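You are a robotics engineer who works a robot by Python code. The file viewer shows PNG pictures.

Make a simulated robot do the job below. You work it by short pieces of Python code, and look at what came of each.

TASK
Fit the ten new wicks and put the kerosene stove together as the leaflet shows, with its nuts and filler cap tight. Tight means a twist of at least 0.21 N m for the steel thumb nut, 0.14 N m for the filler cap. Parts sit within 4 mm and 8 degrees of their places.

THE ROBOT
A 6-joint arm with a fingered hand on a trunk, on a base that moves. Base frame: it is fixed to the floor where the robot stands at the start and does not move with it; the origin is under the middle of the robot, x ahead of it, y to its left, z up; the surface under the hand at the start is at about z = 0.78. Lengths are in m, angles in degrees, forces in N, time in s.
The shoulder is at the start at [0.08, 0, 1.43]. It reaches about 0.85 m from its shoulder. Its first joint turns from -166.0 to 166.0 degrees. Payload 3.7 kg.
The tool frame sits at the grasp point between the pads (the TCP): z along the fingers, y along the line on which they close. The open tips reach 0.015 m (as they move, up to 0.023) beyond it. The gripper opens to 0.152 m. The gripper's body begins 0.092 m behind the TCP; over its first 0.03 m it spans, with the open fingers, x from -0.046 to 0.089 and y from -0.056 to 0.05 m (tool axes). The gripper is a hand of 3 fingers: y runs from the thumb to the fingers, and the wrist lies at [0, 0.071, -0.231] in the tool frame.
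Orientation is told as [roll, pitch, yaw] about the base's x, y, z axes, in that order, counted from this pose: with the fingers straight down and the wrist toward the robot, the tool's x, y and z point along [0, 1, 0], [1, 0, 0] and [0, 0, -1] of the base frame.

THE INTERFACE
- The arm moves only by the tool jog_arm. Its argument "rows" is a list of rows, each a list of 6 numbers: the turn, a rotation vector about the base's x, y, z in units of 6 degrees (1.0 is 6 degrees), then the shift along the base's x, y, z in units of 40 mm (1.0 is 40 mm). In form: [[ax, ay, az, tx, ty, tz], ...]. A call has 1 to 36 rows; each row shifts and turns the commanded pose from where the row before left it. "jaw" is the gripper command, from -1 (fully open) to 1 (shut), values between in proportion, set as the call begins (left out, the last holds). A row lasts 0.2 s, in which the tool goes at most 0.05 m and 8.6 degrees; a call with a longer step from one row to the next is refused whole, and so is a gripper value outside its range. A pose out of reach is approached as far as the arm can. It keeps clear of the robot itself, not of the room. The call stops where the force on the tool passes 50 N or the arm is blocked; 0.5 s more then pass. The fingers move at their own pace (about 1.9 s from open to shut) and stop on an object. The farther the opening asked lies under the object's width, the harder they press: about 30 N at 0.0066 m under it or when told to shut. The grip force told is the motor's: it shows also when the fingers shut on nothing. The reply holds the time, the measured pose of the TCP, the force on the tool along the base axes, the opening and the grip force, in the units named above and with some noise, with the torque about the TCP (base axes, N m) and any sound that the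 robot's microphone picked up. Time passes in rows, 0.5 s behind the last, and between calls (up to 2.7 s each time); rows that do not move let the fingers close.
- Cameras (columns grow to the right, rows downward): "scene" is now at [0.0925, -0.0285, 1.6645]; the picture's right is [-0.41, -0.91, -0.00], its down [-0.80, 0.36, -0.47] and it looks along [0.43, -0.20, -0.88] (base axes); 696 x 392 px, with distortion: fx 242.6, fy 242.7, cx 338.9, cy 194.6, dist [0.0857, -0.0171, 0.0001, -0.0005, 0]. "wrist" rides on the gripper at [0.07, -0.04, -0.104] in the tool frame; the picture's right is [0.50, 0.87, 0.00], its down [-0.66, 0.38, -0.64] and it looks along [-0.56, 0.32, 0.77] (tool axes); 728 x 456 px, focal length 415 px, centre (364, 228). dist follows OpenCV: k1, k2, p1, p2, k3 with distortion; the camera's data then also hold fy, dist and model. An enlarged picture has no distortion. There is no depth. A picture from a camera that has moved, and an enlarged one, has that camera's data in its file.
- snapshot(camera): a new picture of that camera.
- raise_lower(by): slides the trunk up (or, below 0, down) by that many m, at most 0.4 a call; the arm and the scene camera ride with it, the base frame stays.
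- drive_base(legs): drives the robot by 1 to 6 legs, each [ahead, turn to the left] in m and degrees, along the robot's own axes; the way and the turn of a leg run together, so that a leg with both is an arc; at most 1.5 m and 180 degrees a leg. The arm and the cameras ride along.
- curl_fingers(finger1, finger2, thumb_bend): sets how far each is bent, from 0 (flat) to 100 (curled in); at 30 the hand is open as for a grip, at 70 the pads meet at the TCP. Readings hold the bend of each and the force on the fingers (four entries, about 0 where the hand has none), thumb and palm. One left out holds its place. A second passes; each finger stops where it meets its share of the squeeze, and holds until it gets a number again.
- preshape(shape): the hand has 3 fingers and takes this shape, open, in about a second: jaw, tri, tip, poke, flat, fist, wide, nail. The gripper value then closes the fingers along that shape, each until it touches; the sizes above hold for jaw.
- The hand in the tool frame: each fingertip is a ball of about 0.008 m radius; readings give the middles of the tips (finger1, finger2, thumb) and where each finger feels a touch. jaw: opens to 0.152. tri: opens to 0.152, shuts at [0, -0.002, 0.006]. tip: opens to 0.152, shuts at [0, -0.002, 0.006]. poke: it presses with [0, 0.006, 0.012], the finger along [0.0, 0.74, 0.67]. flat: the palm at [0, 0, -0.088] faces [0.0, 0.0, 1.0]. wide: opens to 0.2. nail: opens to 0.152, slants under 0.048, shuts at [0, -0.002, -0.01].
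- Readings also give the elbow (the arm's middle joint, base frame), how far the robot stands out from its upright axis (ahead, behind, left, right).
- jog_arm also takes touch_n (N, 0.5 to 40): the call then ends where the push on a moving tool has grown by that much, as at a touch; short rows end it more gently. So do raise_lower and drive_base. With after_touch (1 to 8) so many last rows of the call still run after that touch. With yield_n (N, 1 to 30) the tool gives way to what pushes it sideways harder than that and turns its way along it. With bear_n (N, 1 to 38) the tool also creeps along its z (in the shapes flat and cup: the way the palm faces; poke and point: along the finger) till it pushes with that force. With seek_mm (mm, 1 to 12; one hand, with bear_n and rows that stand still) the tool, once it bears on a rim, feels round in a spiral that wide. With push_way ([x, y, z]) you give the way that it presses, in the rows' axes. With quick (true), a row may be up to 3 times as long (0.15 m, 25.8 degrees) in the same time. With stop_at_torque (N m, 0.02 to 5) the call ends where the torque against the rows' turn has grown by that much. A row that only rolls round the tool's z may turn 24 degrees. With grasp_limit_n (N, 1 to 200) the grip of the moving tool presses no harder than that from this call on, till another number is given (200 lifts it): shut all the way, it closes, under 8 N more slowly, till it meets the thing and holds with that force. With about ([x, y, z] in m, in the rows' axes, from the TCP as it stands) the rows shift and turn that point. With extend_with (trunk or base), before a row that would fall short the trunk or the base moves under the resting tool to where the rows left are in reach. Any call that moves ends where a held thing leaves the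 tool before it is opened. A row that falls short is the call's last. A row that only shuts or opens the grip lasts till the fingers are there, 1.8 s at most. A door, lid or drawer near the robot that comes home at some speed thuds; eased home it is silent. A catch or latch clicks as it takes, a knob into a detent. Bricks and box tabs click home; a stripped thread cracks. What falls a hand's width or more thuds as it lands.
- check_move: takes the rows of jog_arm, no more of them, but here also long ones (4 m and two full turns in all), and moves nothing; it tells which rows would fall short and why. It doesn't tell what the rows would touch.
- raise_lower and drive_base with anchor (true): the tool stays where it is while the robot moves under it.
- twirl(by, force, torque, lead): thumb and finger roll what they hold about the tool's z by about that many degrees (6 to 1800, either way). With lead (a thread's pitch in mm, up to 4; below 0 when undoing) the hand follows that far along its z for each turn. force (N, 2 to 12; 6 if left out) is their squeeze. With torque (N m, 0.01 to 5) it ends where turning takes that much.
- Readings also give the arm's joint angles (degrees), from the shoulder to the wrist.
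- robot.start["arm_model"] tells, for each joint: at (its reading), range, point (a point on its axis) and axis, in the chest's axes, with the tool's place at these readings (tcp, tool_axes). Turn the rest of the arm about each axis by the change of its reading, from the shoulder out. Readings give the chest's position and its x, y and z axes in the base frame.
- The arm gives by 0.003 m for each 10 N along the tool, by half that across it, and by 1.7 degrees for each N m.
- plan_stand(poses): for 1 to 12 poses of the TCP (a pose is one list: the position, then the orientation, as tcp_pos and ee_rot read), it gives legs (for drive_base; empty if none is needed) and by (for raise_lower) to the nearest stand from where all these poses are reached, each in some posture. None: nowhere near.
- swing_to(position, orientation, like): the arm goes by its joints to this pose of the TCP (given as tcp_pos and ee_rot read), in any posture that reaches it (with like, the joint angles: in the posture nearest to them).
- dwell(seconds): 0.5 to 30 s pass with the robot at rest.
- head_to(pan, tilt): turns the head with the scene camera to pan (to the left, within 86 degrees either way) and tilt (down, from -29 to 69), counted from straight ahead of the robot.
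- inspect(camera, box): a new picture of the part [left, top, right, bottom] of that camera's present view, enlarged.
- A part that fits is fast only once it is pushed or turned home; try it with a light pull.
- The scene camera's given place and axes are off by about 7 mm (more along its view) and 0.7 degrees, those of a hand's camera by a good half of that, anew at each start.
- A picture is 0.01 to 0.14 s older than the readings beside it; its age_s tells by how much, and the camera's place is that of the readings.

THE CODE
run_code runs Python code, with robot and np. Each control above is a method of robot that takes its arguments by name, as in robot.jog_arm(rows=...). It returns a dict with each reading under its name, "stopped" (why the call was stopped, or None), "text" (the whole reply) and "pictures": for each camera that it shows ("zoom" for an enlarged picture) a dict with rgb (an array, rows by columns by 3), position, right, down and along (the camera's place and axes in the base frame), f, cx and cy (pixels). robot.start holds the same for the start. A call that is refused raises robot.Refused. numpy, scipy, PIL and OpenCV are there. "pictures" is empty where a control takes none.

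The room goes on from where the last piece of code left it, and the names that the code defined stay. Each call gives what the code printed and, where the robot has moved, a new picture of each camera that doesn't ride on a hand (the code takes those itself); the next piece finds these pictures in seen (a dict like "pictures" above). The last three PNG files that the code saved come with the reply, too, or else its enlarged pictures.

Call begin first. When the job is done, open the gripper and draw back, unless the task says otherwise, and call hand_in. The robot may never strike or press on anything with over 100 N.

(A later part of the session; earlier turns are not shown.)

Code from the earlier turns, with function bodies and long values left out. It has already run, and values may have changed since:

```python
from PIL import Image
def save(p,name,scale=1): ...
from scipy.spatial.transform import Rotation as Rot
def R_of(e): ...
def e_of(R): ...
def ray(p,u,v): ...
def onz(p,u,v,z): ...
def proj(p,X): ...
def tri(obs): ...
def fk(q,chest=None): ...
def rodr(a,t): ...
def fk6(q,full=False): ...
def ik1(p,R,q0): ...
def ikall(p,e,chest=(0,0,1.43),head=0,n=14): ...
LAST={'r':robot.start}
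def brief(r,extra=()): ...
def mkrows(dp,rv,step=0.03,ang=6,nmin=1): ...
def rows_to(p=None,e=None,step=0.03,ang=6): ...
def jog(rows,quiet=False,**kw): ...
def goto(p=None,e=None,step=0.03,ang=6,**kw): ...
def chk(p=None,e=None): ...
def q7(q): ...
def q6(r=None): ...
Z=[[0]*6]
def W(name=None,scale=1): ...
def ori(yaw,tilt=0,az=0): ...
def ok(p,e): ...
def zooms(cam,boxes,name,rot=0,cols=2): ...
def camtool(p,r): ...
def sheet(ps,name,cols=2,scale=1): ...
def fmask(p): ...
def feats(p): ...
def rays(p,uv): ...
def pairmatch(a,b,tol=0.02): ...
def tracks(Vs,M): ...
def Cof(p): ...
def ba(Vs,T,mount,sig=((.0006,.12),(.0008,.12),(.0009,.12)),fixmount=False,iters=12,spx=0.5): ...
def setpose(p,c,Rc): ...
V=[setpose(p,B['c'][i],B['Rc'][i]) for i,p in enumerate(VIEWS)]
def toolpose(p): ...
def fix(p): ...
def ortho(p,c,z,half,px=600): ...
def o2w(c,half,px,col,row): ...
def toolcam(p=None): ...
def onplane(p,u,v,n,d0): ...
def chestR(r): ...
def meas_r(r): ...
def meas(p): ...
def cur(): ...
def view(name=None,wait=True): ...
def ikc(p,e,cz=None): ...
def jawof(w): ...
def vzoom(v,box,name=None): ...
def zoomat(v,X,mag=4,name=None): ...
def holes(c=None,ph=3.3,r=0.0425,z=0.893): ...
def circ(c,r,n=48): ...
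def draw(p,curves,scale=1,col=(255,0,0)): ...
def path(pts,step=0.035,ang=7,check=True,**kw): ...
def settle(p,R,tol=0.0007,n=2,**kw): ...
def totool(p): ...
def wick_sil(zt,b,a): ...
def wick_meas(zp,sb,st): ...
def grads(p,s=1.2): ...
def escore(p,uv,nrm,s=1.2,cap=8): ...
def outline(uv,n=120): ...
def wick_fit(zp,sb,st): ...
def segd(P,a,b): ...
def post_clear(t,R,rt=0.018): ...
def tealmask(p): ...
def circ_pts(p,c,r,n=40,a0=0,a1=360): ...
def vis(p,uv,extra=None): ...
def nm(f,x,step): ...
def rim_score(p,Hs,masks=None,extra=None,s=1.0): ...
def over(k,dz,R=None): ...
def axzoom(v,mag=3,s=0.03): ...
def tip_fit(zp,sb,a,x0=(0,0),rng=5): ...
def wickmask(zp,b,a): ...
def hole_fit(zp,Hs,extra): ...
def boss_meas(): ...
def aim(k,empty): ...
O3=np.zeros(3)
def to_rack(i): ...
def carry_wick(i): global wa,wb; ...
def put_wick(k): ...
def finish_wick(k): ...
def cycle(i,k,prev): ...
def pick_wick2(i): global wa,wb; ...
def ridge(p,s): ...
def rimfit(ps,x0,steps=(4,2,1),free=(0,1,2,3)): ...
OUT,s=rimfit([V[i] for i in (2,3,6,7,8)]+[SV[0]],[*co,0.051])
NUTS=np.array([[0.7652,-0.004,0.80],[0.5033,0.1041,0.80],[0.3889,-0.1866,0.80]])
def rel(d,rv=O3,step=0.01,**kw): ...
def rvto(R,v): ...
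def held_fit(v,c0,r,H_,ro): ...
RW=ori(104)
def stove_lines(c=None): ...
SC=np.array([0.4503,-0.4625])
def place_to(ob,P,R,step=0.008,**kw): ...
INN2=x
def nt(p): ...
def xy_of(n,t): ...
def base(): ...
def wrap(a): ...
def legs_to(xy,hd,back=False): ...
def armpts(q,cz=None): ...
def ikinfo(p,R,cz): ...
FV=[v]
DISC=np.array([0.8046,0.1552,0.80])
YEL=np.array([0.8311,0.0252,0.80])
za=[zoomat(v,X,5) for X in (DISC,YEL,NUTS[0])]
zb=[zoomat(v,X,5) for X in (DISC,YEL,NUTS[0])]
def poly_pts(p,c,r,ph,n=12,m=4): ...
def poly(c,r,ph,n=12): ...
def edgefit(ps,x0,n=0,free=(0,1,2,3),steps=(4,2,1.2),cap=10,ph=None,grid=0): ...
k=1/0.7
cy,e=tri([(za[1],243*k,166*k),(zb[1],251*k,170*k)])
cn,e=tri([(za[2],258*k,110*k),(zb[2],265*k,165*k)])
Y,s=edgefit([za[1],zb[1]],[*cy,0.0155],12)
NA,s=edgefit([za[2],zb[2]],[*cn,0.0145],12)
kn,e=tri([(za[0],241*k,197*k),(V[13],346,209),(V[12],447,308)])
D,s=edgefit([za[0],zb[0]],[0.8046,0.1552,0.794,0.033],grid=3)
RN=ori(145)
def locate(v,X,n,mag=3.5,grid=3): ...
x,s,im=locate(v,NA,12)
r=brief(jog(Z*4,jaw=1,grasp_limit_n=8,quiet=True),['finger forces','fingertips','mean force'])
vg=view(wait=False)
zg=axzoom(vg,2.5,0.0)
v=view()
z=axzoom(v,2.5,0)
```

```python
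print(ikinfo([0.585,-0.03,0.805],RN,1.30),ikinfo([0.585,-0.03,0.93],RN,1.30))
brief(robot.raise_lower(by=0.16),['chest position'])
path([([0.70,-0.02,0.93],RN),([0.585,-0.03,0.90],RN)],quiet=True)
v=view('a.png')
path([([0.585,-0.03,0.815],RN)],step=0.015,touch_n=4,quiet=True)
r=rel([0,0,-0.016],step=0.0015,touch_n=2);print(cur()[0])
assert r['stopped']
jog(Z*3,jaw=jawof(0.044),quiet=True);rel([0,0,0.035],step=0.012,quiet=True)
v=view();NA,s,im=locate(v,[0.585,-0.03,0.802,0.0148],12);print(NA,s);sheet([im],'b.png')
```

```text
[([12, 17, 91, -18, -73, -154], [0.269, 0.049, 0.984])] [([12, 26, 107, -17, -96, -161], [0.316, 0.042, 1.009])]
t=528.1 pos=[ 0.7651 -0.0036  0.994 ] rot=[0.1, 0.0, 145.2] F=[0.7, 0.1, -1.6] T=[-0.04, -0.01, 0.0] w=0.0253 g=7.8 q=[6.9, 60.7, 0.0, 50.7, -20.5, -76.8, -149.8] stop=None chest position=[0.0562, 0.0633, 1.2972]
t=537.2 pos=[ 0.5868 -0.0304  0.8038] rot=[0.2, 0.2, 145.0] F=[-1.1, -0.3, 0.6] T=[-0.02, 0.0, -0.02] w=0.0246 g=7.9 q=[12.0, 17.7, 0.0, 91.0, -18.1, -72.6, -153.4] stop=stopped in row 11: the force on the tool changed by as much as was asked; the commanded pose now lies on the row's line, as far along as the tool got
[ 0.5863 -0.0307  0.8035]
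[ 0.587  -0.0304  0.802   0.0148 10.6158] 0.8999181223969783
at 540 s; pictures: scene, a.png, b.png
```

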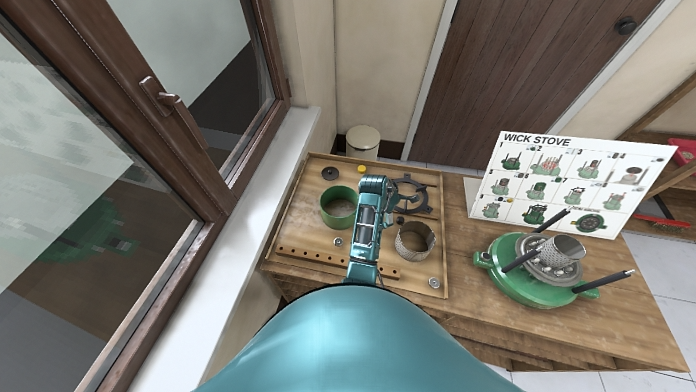

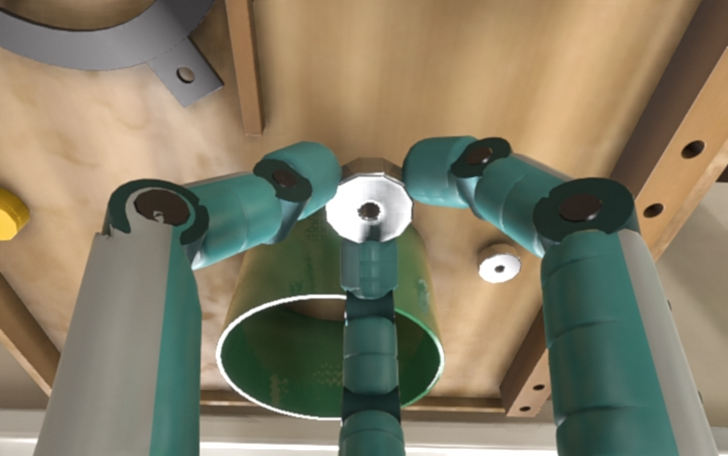

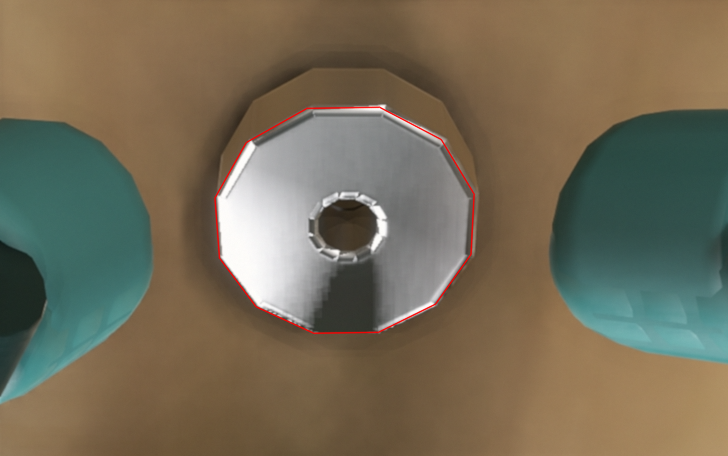

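```python
RT=ori(155,12,-3)
path([([0.60,-0.03,0.92],RN),([0.72,0.0,0.98],ori(150,5,0)),([0.829,0.0265,1.02],RT)],jaw=1,grasp_limit_n=8,quiet=True)
brief(robot.raise_lower(by=-0.17,touch_n=8),['chest position'])
path([([0.831,0.0265,0.835],RT)],step=0.008,touch_n=3)
v=view();x,s,im=locate(v,Y,12,mag=3);print(x,s,v['t']);sheet([im,v],'a.png')
```

```text
t=554.1 pos=[0.8277 0.0264 0.8509] rot=[-4.6, 11.1, 154.7] F=[-0.1, -0.1, -1.3] T=[0.03, 0.0, 0.04] w=0.0 g=8.0 q=[4.8, 64.3, 0.0, 44.1, -17.8, -60.1, -152.3] stop=None chest position=[0.0543, 0.0605, 1.1306]
t=555.3 pos=[0.8318 0.0255 0.8342] rot=[-4.6, 11.0, 154.7] F=[0.0, 0.3, -0.8] T=[0.01, 0.01, -0.01] w=0.0 g=8.3 q=[4.8, 64.6, 0.0, 39.7, -18.6, -56.2, -150.8] stop=None
[ 0.8315  0.0269  0.8018  0.0175 14.7831] 0.5291721201234931 [0.8316 0.0256 0.8347]
at 556 s; pictures: scene, a.png
```

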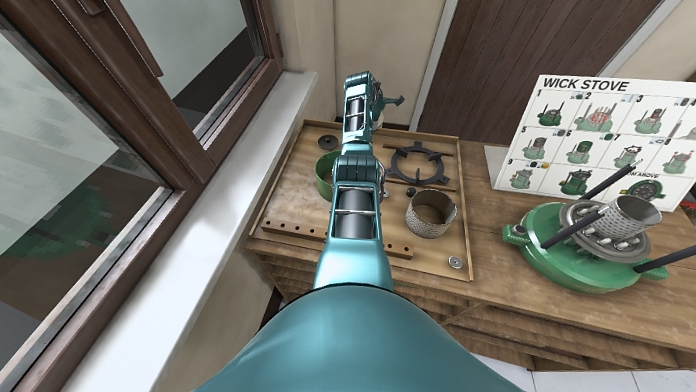

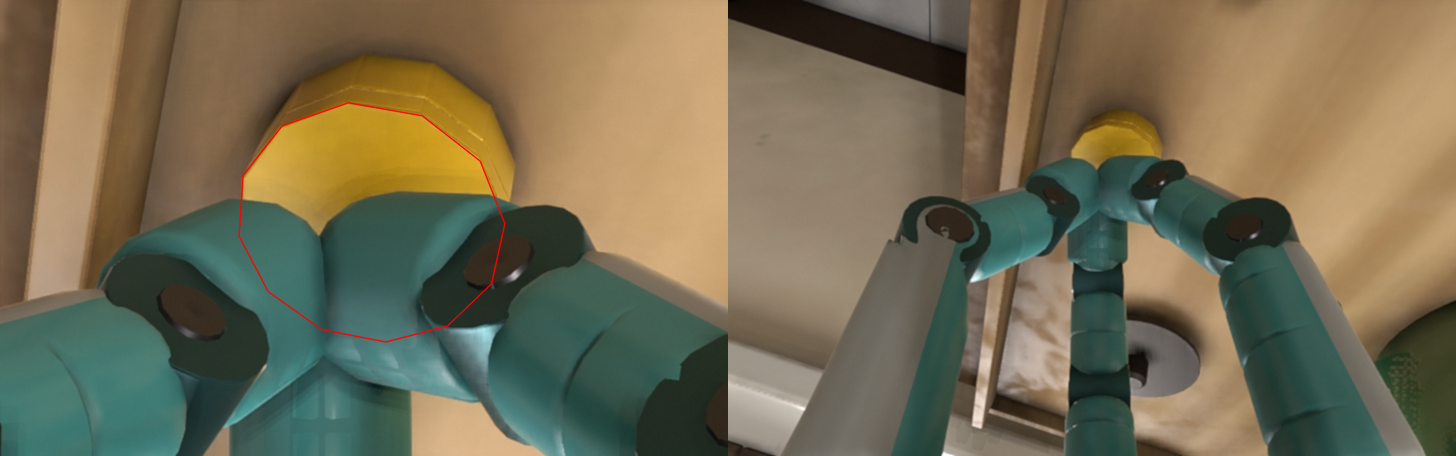

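```python
r=rel([0.004,0.002,-0.024],step=0.002,touch_n=2.5);assert r['stopped']
print(r['finger forces'],r.get('touch'))
r=jog(Z*3+mkrows(np.array([-0.03,0.001,0]),O3,0.003),bear_n=3);print(r['text'][-200:])
v=view();print(v['t'],LAST['r']['mean force']);save(v,'a.png')
```

```text
t=558.4 pos=[0.8323 0.0291 0.8207] rot=[-4.6, 11.1, 154.7] F=[-0.6, 0.1, 0.0] T=[-0.03, -0.02, -0.01] w=0.0 g=7.7 q=[4.6, 64.9, 0.0, 36.1, -19.6, -53.2, -149.2] stop=stopped in row 10: the force on the tool changed by as much as was asked; the commanded pose now lies on the row's line, as far along as the tool got
[0.1, 0.0, 0.0, 0.1, 0.0, 0.0] None
t=561.6 pos=[0.806  0.0286 0.8199] rot=[-4.8, 11.2, 154.7] F=[0.5, -0.4, 5.0] T=[0.04, 0.02, -0.01] w=0.0 g=8.4 q=[4.5, 55.9, 0.0, 55.7, -17.5, -63.0, -153.0] stop=None
stands out: [0.788, 0.268, 0.304, 0.304]
chest position: [0.0556, 0.0621, 1.1304]
chest axes: [[0.9976, 0.0686, 0.0006], [-0.0686, 0.9976, -0.0001], [-0.0006, 0.0001, 1.0]]
head pan, tilt: [0.0, 54.9]
[0.8057 0.029  0.8201] [1.07, 0.18, 4.66]
at 562 s; pictures: scene, a.png
```

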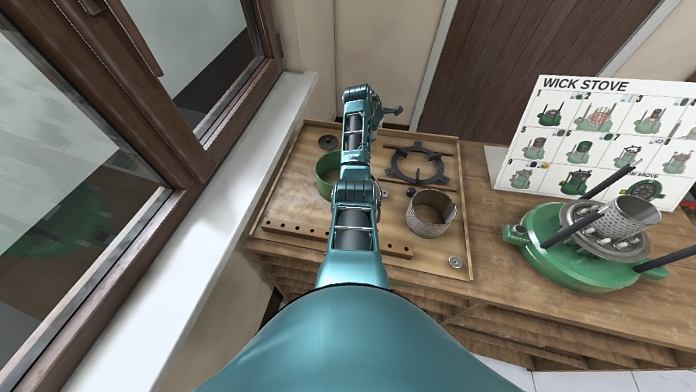

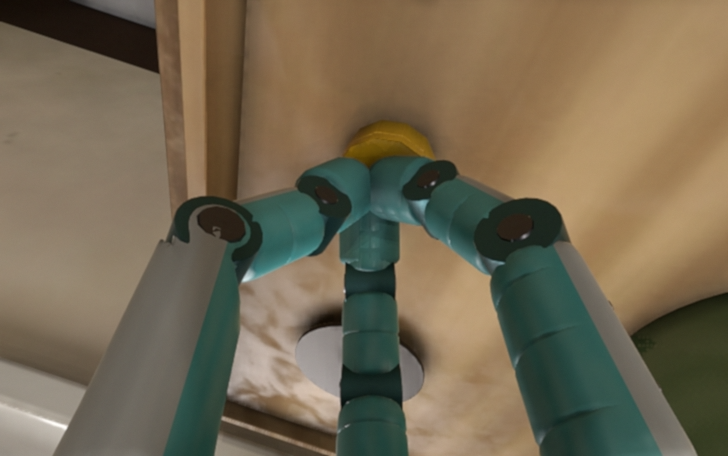

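```python
r=jog(mkrows(np.array([-0.04,0.001,0]),O3,0.003),bear_n=3)
rel([0,0,0.025],step=0.008,quiet=True);p=cur()[0]
RC=ori(150)
path([([p[0]-0.002,p[1],0.845],RC)],jaw=jawof(0.05),quiet=True,step=0.01,ang=4);jog(Z*2,quiet=True)
v=view();Y,s,im=locate(v,[p[0],p[1]-0.002,0.802,0.0175],12,mag=3,grid=8);print(Y,s,v['t']);sheet([im,v],'a.png')
```

```text
t=565.5 pos=[0.7645 0.0292 0.8207] rot=[-4.8, 11.2, 154.6] F=[0.8, -0.8, 5.7] T=[0.02, -0.01, 0.01] w=0.0 g=7.5 q=[4.5, 47.6, 0.0, 73.5, -16.5, -72.2, -156.0] stop=None
[ 0.7626  0.0295  0.802   0.0175 16.7651] 0.9811532062492935 [0.7623 0.0306 0.8449]
at 569 s; pictures: scene, a.png
```

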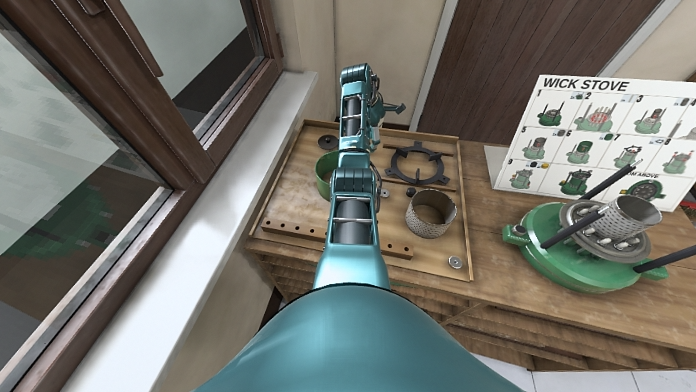

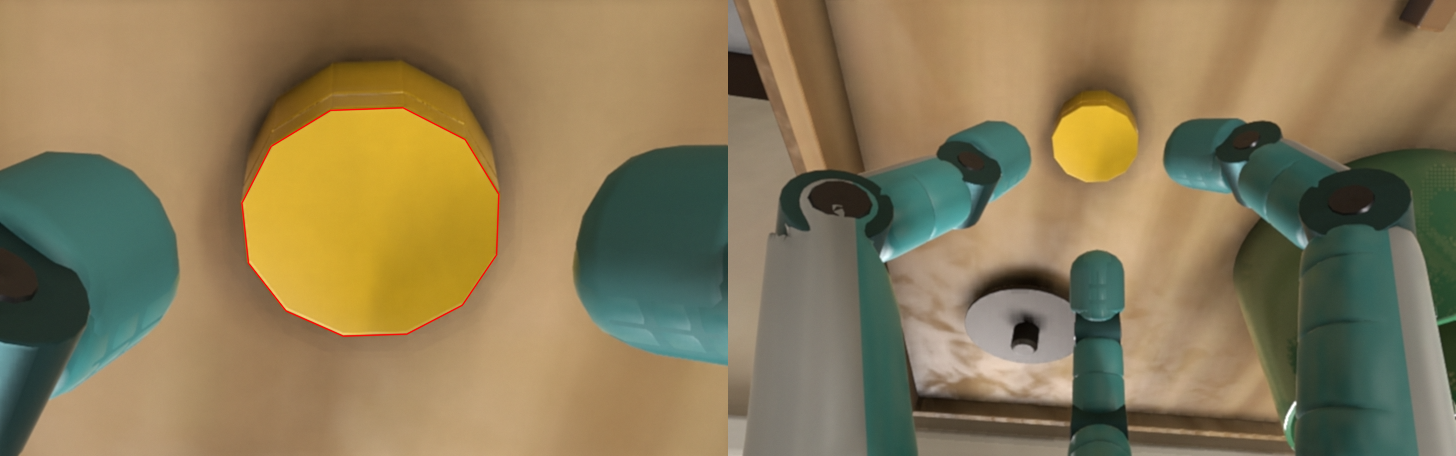

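```python
def down_to(P,R,v=None,pre=0.006,touch=4):
    v=v or view();P=np.array(P,float)
    r=rel(P+[0,0,pre]-v['t'],rvto(R,v),0.006,touch_n=touch,quiet=True);assert not r['stopped']
    v=view();r=rel(P-v['t'],rvto(R,v),0.002,touch_n=touch,quiet=True);return r
r=down_to([*Y[:2],0.805],RC,v);assert not r['stopped']
r=brief(jog(Z*4,jaw=1,grasp_limit_n=8,quiet=True),['finger forces','mean force']);zg=cur()[0][2]
rel([0,0,0.03],step=0.008,quiet=True);assert min(np.array(LAST['r']['finger forces'])[[0,1,4]])>3
brief(robot.raise_lower(by=0.20),['chest position'])
path([([0.65,0.0,0.95],ori(145)),([0.505,0.01,0.90],ori(140))],quiet=True)
v=view('a.png')
path([([0.505,0.01,0.815],ori(140))],step=0.015,touch_n=4,quiet=True)
r=rel([0,0,-0.016],step=0.0015,touch_n=2);print(cur()[0],zg)
assert r['stopped']
jog(Z*3,jaw=jawof(0.048),quiet=True);rel([0,0,0.04],step=0.012,quiet=True)
v=view();Y,s,im=locate(v,[0.505,0.01,0.802,0.0175],12);print(Y,s);sheet([im],'b.png')
```

```text
t=574.1 pos=[0.7631 0.0284 0.8047] rot=[0.0, 0.2, 149.9] F=[0.8, 0.2, -0.1] T=[0.02, 0.03, -0.02] w=0.03 g=8.0 q=[4.1, 57.9, 0.0, 52.1, -19.5, -74.7, -150.9] stop=None finger forces=[7.2, 7.2, 0.1, 0.0, 7.6, 0.0] mean force=[0.04, -0.28, -0.09]
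t=578.3 pos=[0.7639 0.029  1.0341] rot=[0.0, 0.1, 149.9] F=[-1.1, 0.9, -0.4] T=[-0.01, -0.01, -0.04] w=0.03 g=8.2 q=[4.1, 59.9, 0.0, 54.3, -19.1, -78.7, -152.3] stop=None chest position=[0.0562, 0.0605, 1.3298]
t=588.2 pos=[0.5064 0.0109 0.8034] rot=[-0.1, 0.0, 139.8] F=[-0.2, -0.4, 0.8] T=[0.01, -0.02, 0.0] w=0.0297 g=7.7 q=[5.9, 3.6, 0.0, 103.3, -24.2, -74.8, -142.2] stop=stopped in row 10: the force on the tool changed by as much as was asked; the commanded pose now lies on the row's line, as far along as the tool got
[0.5066 0.0106 0.8034] 0.8050275344128741
[0.5077 0.0087 0.802  0.0175 5.0996] 0.9910035863624674
at 592 s; pictures: scene, a.png, b.png
```

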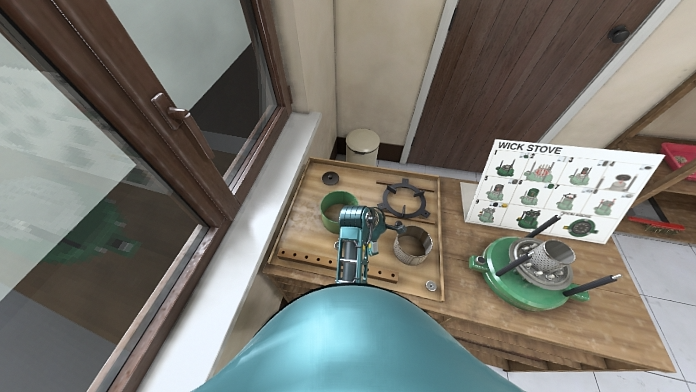

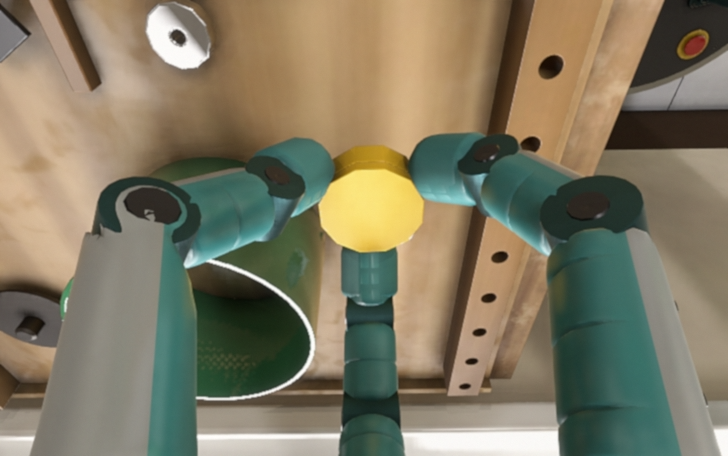

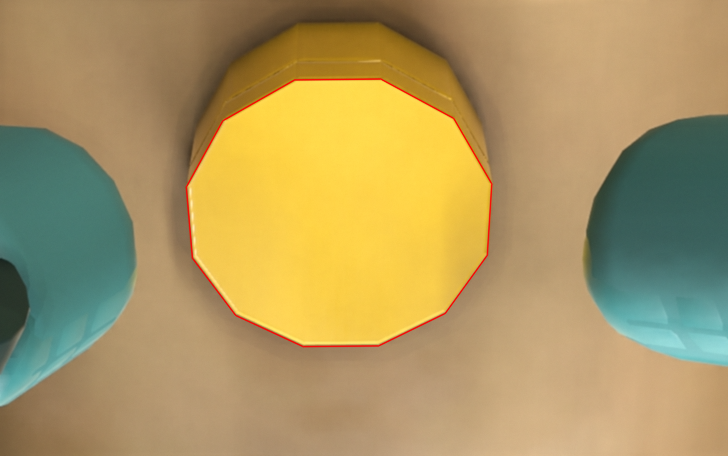

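```python
RD=ori(168,3,7)
path([([0.51,0.01,0.93],ori(140)),([0.66,0.03,1.0],ori(152)),([0.8045,0.156,1.09],RD)],jaw=jawof(0.032),quiet=True)
brief(robot.raise_lower(by=-0.23,touch_n=8),['chest position','elbow'])
v1=view();z1=zoomat(v1,[0.8045,0.156,0.80],3)
path([([0.8045,0.156,0.835],RD)],step=0.008,touch_n=3)
v=view();z2=zoomat(v,[0.8045,0.156,0.80],3)
D2,s=edgefit([z1,z2,za[0],zb[0]],D,grid=2);print(D2,s)
sheet([draw(z,[circ(D2[:3],D2[3]),circ(D2[:3],0.008),circ([*D2[:2],0.812],0.0055)]) for z in (z1,z2)],'a.png')
```

```text
t=610.7 pos=[0.805  0.1554 0.8622] rot=[-0.9, 3.0, 168.1] F=[-0.4, 0.3, 0.7] T=[-0.01, -0.02, -0.03] w=0.0305 g=0.1 q=[-6.0, 73.5, 0.0, 34.6, -15.2, -67.8, -157.4] stop=None chest position=[0.0572, 0.062, 1.1022] elbow=[0.4671, 0.1273, 1.0384]
t=613.1 pos=[0.8041 0.156  0.8346] rot=[-0.9, 3.0, 168.1] F=[0.3, -0.8, 0.0] T=[0.0, 0.0, -0.02] w=0.0305 g=0.1 q=[-6.0, 71.1, 0.0, 34.3, -15.5, -65.2, -156.6] stop=None
[0.8043 0.1564 0.7965 0.037  0.    ] 0.5243991971185251
at 614 s; pictures: scene, a.png
```

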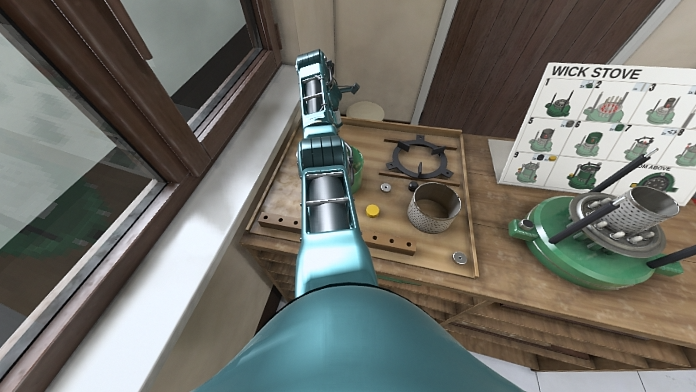

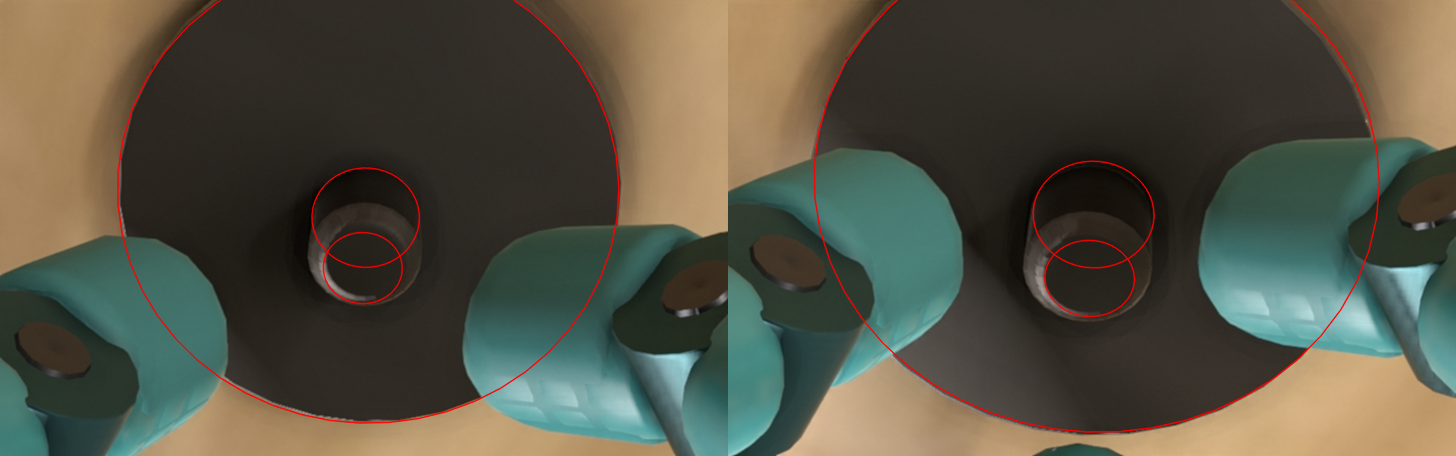

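```python
r=rel(np.array([0.8040,0.1562,0.820])-v['t'],rvto(RD,v),0.004,touch_n=3,quiet=True)
v=view();print(v['t'])
r=rel(np.array([0.8040,0.1562,0.810])-v['t'],O3,0.001,touch_n=1.5);assert r['stopped']
r=brief(jog(Z*4,jaw=1,grasp_limit_n=10,quiet=True),['finger forces','mean force','fingertips','touch'])
vg=view(wait=False);zg=axzoom(vg,2,0.012);print(vg['t'])
rel([0,0,0.025],step=0.005)
v=view();z=axzoom(v,2,0.012);print(LAST['r']['finger forces'],LAST['r']['mean force'])
cD=vg['R'].T@(D2[:3]-vg['t']);nD=vg['R'].T@[0,0,1.]
def circ3(c,n,r,m=60):
    n=np.array(n)/np.linalg.norm(n);a=np.cross(n,[1,0,0]);a/=np.linalg.norm(a);b=np.cross(n,a);t=np.linspace(0,2*np.pi,m)
    return np.array(c)+r*(np.outer(np.cos(t),a)+np.outer(np.sin(t),b))
sheet([draw(totool(q),[circ3(cD,nD,0.037),circ3(cD+nD*0.0155,nD,0.0058)]) for q in (zg,z)],'a.png');print(cD,nD)
```

```text
[0.8043 0.1566 0.8208]
t=617.4 pos=[0.803 0.154 0.815] rot=[-0.7, 2.4, 167.6] F=[0.2, 0.5, 0.6] T=[-0.01, -0.03, 0.0] w=0.0306 g=0.0 q=[-6.1, 70.8, 0.0, 30.9, -16.3, -62.2, -154.9] stop=stopped in row 8: the force on the tool changed by as much as was asked; the commanded pose now lies on the row's line, as far along as the tool got
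t=619.4 pos=[0.8029 0.1563 0.8143] rot=[-0.7, 2.4, 167.6] F=[-0.5, 0.6, 1.1] T=[-0.01, 0.01, -0.03] w=0.0109 g=10.2 q=[-6.1, 70.7, 0.0, 30.9, -16.3, -62.1, -154.9] stop=None finger forces=[8.5, 8.6, 0.0, 0.1, 9.4, 0.1] mean force=[0.01, -0.09, 0.44] fingertips=[[0.0112, 0.0071, 0.0058], [-0.0117, 0.0072, 0.0056], [0.001, -0.012, 0.0056]] touch=[[0.0067, 0.0063, 0.006], [-0.0074, 0.0054, 0.0058], [-0.0004, -0.0056, 0.0068]]
[0.8038 0.1564 0.8142]
t=620.6 pos=[0.8037 0.1548 0.8397] rot=[-0.8, 2.6, 167.6] F=[-0.6, 0.3, -1.6] T=[0.01, 0.0, -0.01] w=0.011 g=9.7 q=[-6.1, 72.4, 0.0, 32.8, -15.8, -65.4, -156.0] stop=None
[8.3, 8.6, 0.0, 0.0, 9.5, 0.1] [-0.02, -0.02, -0.67]
[0.0002 0.0003 0.0177] [-0.0123 -0.0433 -0.999 ]
at 621 s; pictures: scene, a.png
```

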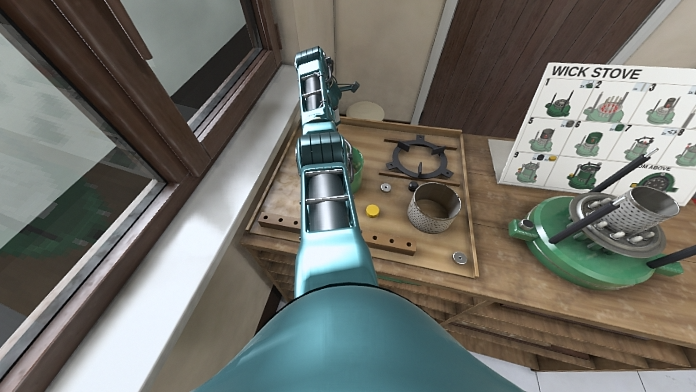

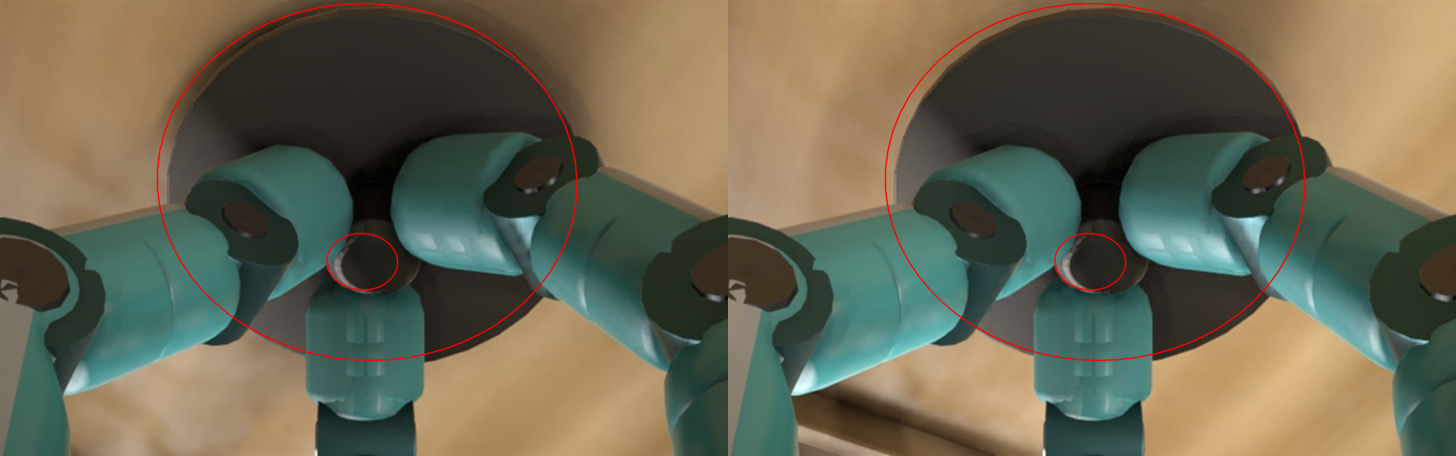

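```python
brief(robot.raise_lower(by=0.365),['chest position'])
path([([0.68,0.02,1.16],ori(148)),([0.575,-0.10,1.115],ori(125))],quiet=True,step=0.025)
lg=legs_to([-0.02,-0.129],-9);print(lg)
r=brief(robot.drive_base(legs=lg),['robot x, y, heading','finger forces']);print(nt(base()[0]),base()[1])
brief(robot.head_to(pan=-15,tilt=52))
path([([*SC,1.10],RW),([*SC,1.03],RW)],quiet=True,step=0.02)
v=view();vt=totool(v)
x,s=edgefit([vt],[0,0.001,0.0177,0.037],free=(0,1),grid=3,steps=(2,1));print(x,s)
x2,s2=rimfit([v],INN2,free=(0,1),steps=(2,1.2));print(x2,s2)
im=draw(v,stove_lines()+[circ(INN2[:3],INN2[3])],2);im=draw(dict(vt,rgb=im,f=v['f']*2,cx=728,cy=456),[circ(x[:3],x[3])],1,(0,0,255));Image.fromarray(im).save('a.png')
```

```text
t=627.0 pos=[0.8036 0.1554 1.2044] rot=[-0.7, 2.5, 167.6] F=[0.5, -0.1, -0.9] T=[0.0, 0.01, -0.01] w=0.0105 g=11.0 q=[-6.0, 72.4, 0.0, 32.9, -15.8, -65.7, -156.1] stop=None chest position=[0.0553, 0.0618, 1.466]
[[0.0, -115.01179464215579], [0.202981181393744, 0.0], [0.0, 102.07804283778421]]
t=641.7 pos=[ 0.4535 -0.4046  1.1159] rot=[-0.3, 0.2, 112.2] F=[0.2, 0.0, -0.9] T=[0.01, 0.0, 0.01] w=0.0106 g=10.7 q=[19.2, 30.0, 0.0, 104.7, -24.3, -100.4, -152.4] stop=None robot x, y, heading=[-0.0141, -0.1305, -9.2] finger forces=[7.9, 8.7, 0.0, 0.1, 9.5, 0.0]
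[ 0.0063 -0.1311] -9.224018614883597
t=642.9 pos=[ 0.4535 -0.4045  1.116 ] rot=[-0.3, 0.2, 112.2] F=[0.7, -1.1, -0.9] T=[-0.03, -0.03, 0.01] w=0.0101 g=9.5 q=[19.2, 30.0, 0.0, 104.7, -24.3, -100.4, -152.4] stop=None
[0.     0.0011 0.0177 0.037  0.    ] 0.493275197761566
[ 0.4504 -0.4617  0.966   0.0316] 0.21052147
at 646 s; pictures: scene, a.png
```

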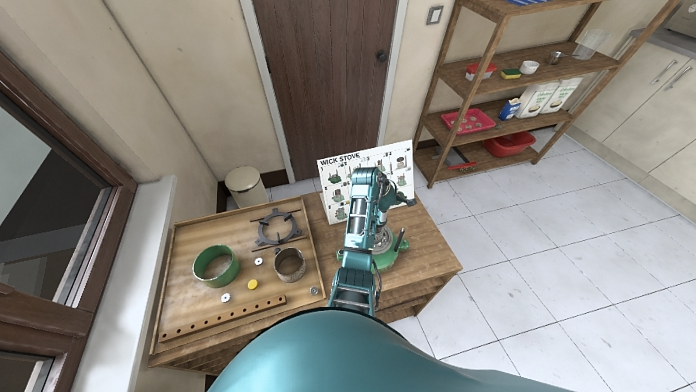

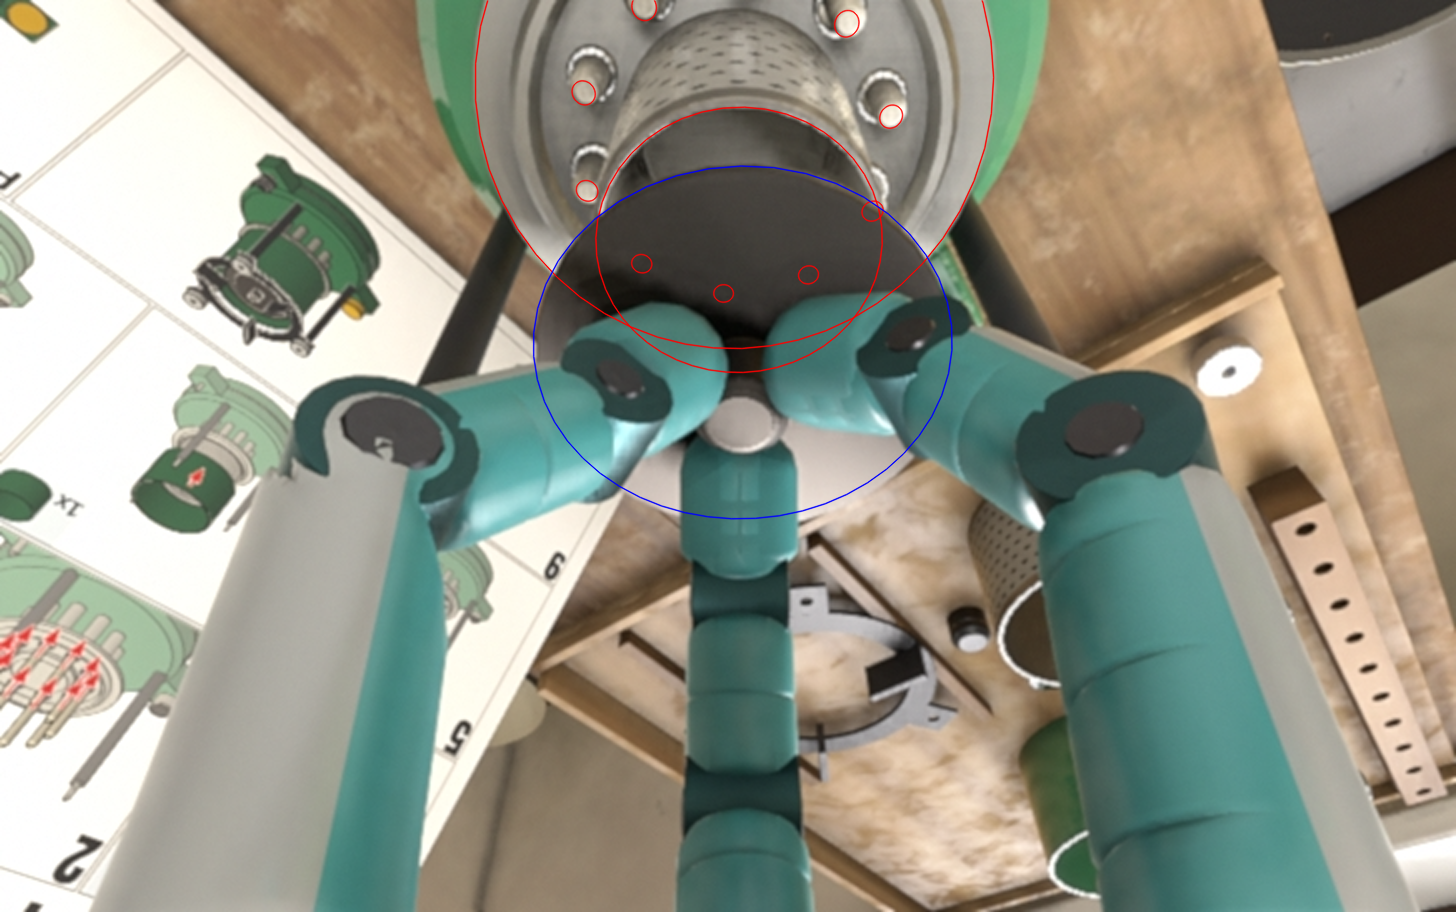

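```python
def level(R,n):
    w=R@n;ax=np.cross(w,[0,0,1.]);return Rot.from_rotvec(ax/np.linalg.norm(ax)*np.arcsin(np.linalg.norm(ax))).as_matrix()@R
RL=level(RW,nD);ob=x[:3].copy();CI=np.array([0.4506,-0.4616])
place_to(ob,[*CI,0.988],RL,step=0.006,touch_n=2,quiet=True)
place_to(ob,[*CI,0.982],RL,step=0.002,touch_n=2,quiet=True)
v=view();print(v['t']+v['R']@ob);za_=axzoom(v,1.8,0.03)
r=rel([0,0,-0.018],step=0.001,touch_n=2.5);print(robot.dwell(seconds=.6)['mean force'])
v=view();print(v['t']+v['R']@ob)
sheet([za_,axzoom(v,1.8,0.03)],'a.png')
```

```text
[ 0.4507 -0.462   0.9828]
t=653.6 pos=[ 0.4506 -0.463   0.9857] rot=[-1.0, 2.3, 103.9] F=[0.0, 0.4, 0.4] T=[-0.01, 0.04, 0.01] w=0.0102 g=9.6 q=[24.4, 25.3, 0.0, 81.3, -27.5, -74.2, -137.5] stop=stopped in row 17: the force on the tool changed by as much as was asked; the commanded pose now lies on the row's line, as far along as the tool got
[0.08, -0.27, 0.69]
[ 0.4506 -0.4623  0.9677]
at 655 s; pictures: scene, a.png
```

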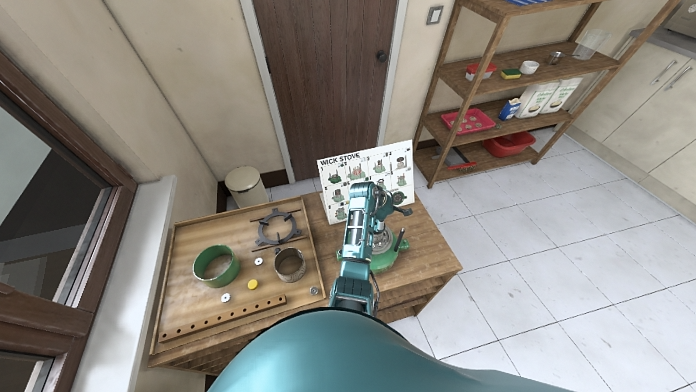

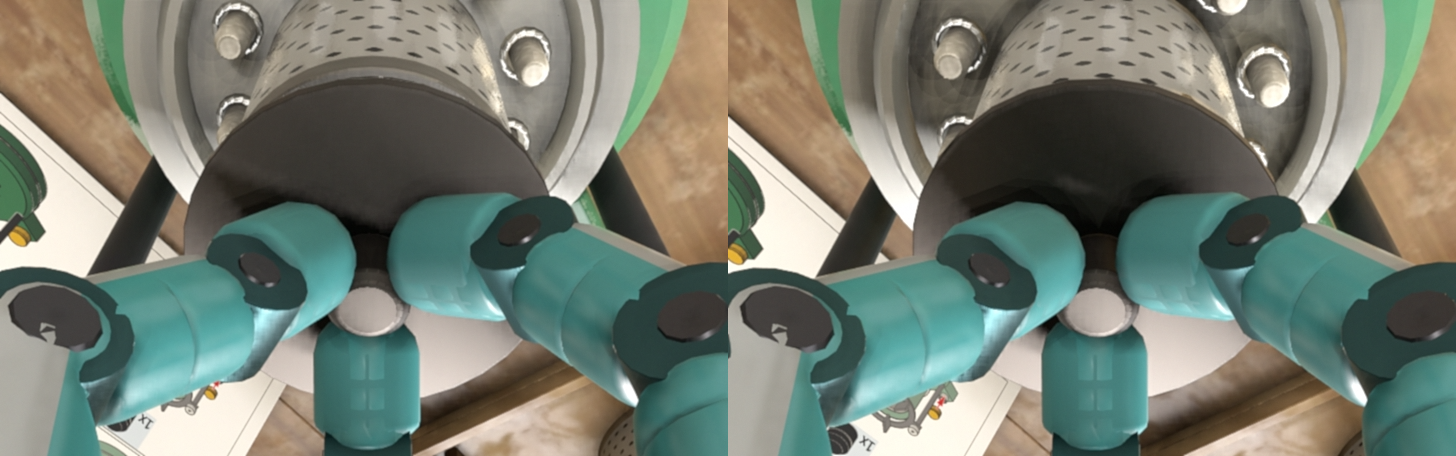

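```python
jog(Z*3,jaw=jawof(0.03),quiet=True)
rel([0,0,0.03],step=0.01,quiet=True)
path([([*SC,1.04],RW)],jaw=jawof(0.125),quiet=True);jog(Z*3,quiet=True)
v1=view();z1=zoomat(v1,[*SC,0.96],2)
path([([0.41,-0.42,1.05],ori(70))],quiet=True)
v2=view();z2=zoomat(v2,[*SC,0.96],2.5)
x,s=edgefit([z1,z2],[*CI,0.969,0.037],grid=2);print(x,s)
sheet([draw(z,[circ(x[:3],x[3]),circ([*x[:2],x[2]+0.0155],0.0058)]) for z in (z1,z2)],'a.png')
```

```text
[ 0.4519 -0.4618  0.968   0.0373  0.    ] 0.7607047371852187
at 662 s; pictures: scene, a.png
```

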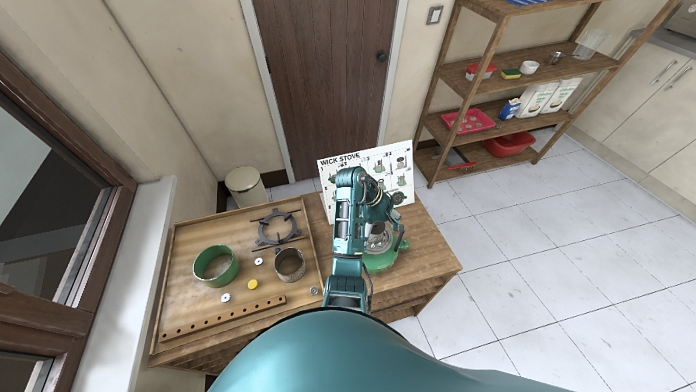

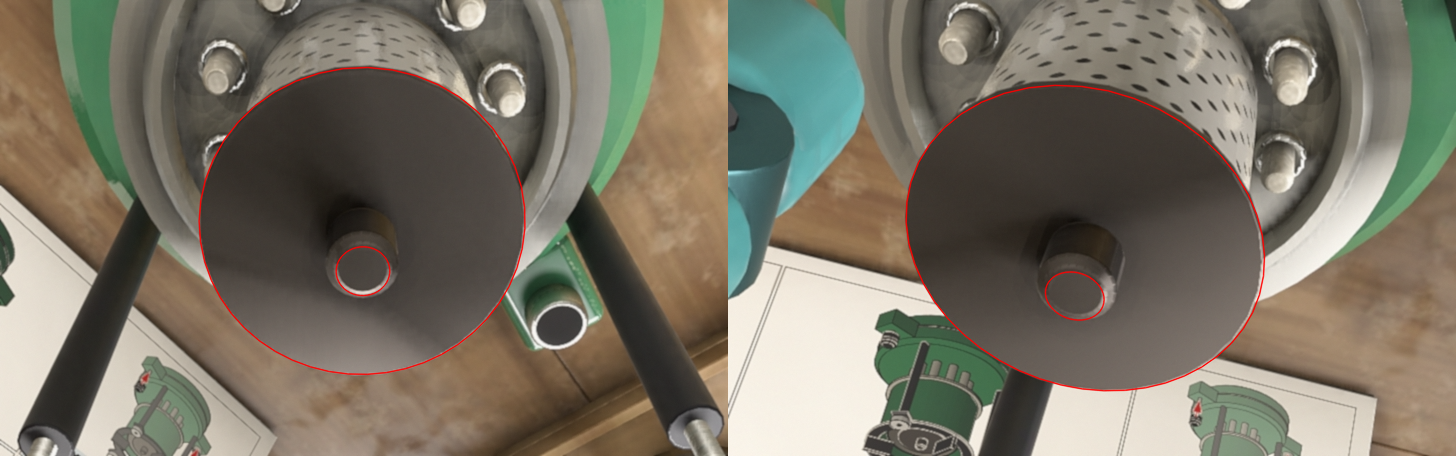

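```python
RO=ori(135)
path([([0.45,-0.38,1.06],ori(105)),([0.51,-0.22,1.03],ori(128)),([*OUT[:2],0.97],RO),([*OUT[:2],0.905],RO)],jaw=jawof(0.13),quiet=True)
v=view();x,s=rimfit([v],OUT,free=(0,1),steps=(3,1.5));print(x,s,v['t'])
Image.fromarray(draw(v,[circ([*x[:2],zz],x[3]) for zz in (x[2],0.786)],2)).save('a.png')
```

```text
[ 0.5069 -0.1391  0.8617  0.0534] 0.85566396 [ 0.5072 -0.1395  0.9054]
at 666 s; pictures: scene, a.png
```

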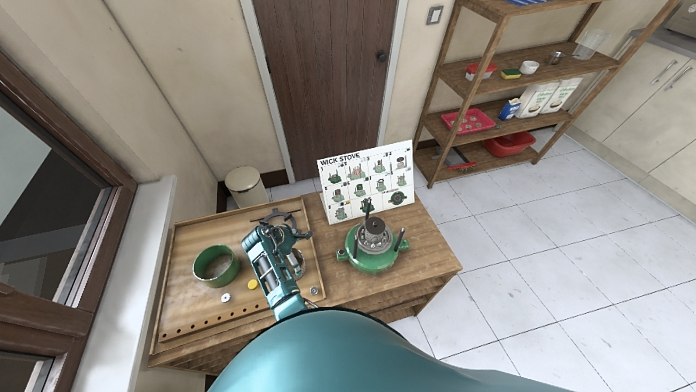

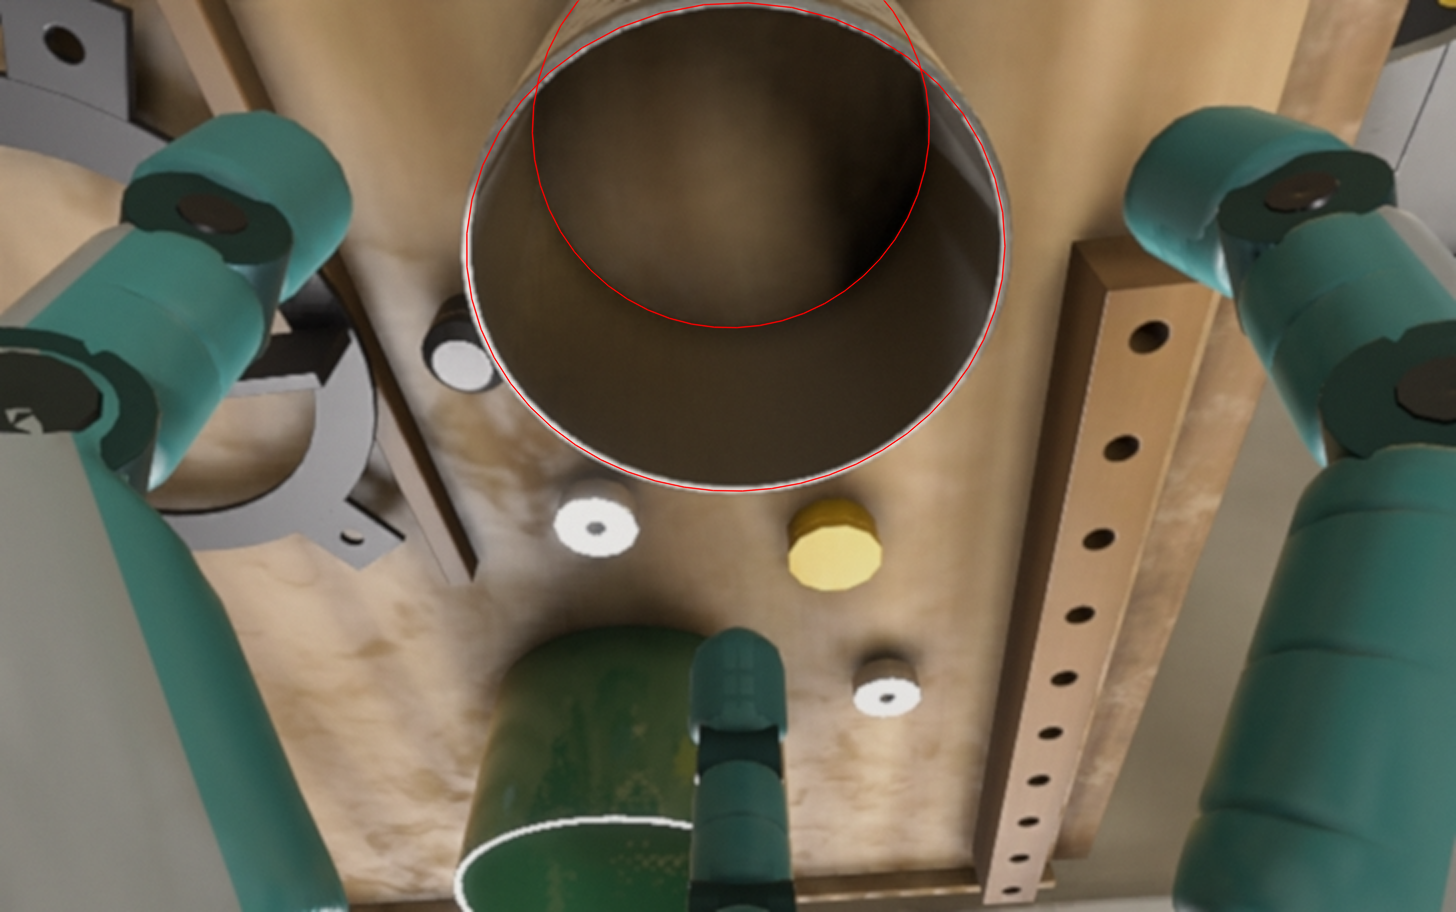

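```python
def held_cyl(v,r,sT,sB,ro,c0=(0,0)):
    vt=totool(v);xt,s=rimfit([vt],[*c0,sT,r],free=(0,1),steps=(3,1.5))
    az0=-30
    def f(y,sg):
        U,N=circ_pts(vt,[y[0]/1000,y[1]/1000,sB],ro,40,az0-50,az0+50);k=(U[:,1]>2)
        U2,N2=circ_pts(vt,[y[0]/1000,y[1]/1000,sB],ro-0.0024,40,az0+180-25,az0+180+25)
        return -(escore(vt,U[k],N[k],sg,8) if k.sum()>3 else 0)-escore(vt,U2,N2,sg,8)
    y=xt[:2]*1000
    for sg in (2,1): y=nm(lambda y:f(y,sg),y,0.5)
    xb=np.array([y[0]/1000,y[1]/1000,sB])
    print('top',xt[:3]*1000,round(s,2),'bottom',xb*1000,round(-f(y,1),2))
    return xt[:3],xb,[circ(xt[:3],r),circ(xb,ro),circ(xb,ro-0.0024)]
r=down_to([*x[:2],0.854],RO,v);assert not r['stopped']
r=brief(jog(Z*4,jaw=1,grasp_limit_n=12,quiet=True),['finger forces','fingertips','mean force','touch'])
vg=view(wait=False);print(vg['t'])
r=rel([0,0,0.03],step=0.008,quiet=True);v=view();print(LAST['r']['mean force'])
sT=vg['t'][2]-0.862;sB=vg['t'][2]-0.786
xt,xb,cv=held_cyl(v,0.0534,sT,sB,0.0546)
Image.fromarray(draw(totool(v),cv,2)).save('a.png')
```

```text
t=671.3 pos=[ 0.5059 -0.1399  0.8543] rot=[0.0, 0.1, 134.9] F=[-0.1, 0.7, -0.2] T=[-0.02, -0.06, -0.04] w=0.1007 g=12.2 q=[-17.1, 18.5, 0.0, 64.3, -35.9, -61.3, -115.4] stop=None finger forces=[11.3, 10.9, 0.1, 0.0, 9.5, 0.1] fingertips=[[0.0497, 0.0289, 0.0063], [-0.0515, 0.029, 0.0064], [0.0004, -0.0604, 0.0064]] mean force=[-0.03, 0.32, -0.05] touch=[[0.0461, 0.0251, 0.0062], [-0.0462, 0.0263, 0.0064], [0.001, -0.0557, 0.0058]]
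[ 0.506  -0.1396  0.8544]
[-0.02, 0.07, -1.35]
top [-1.0189 -1.0158 -7.6308] 0.83 bottom [-1.2445 -0.3725 68.3692] 1.49
at 673 s; pictures: scene, a.png
```

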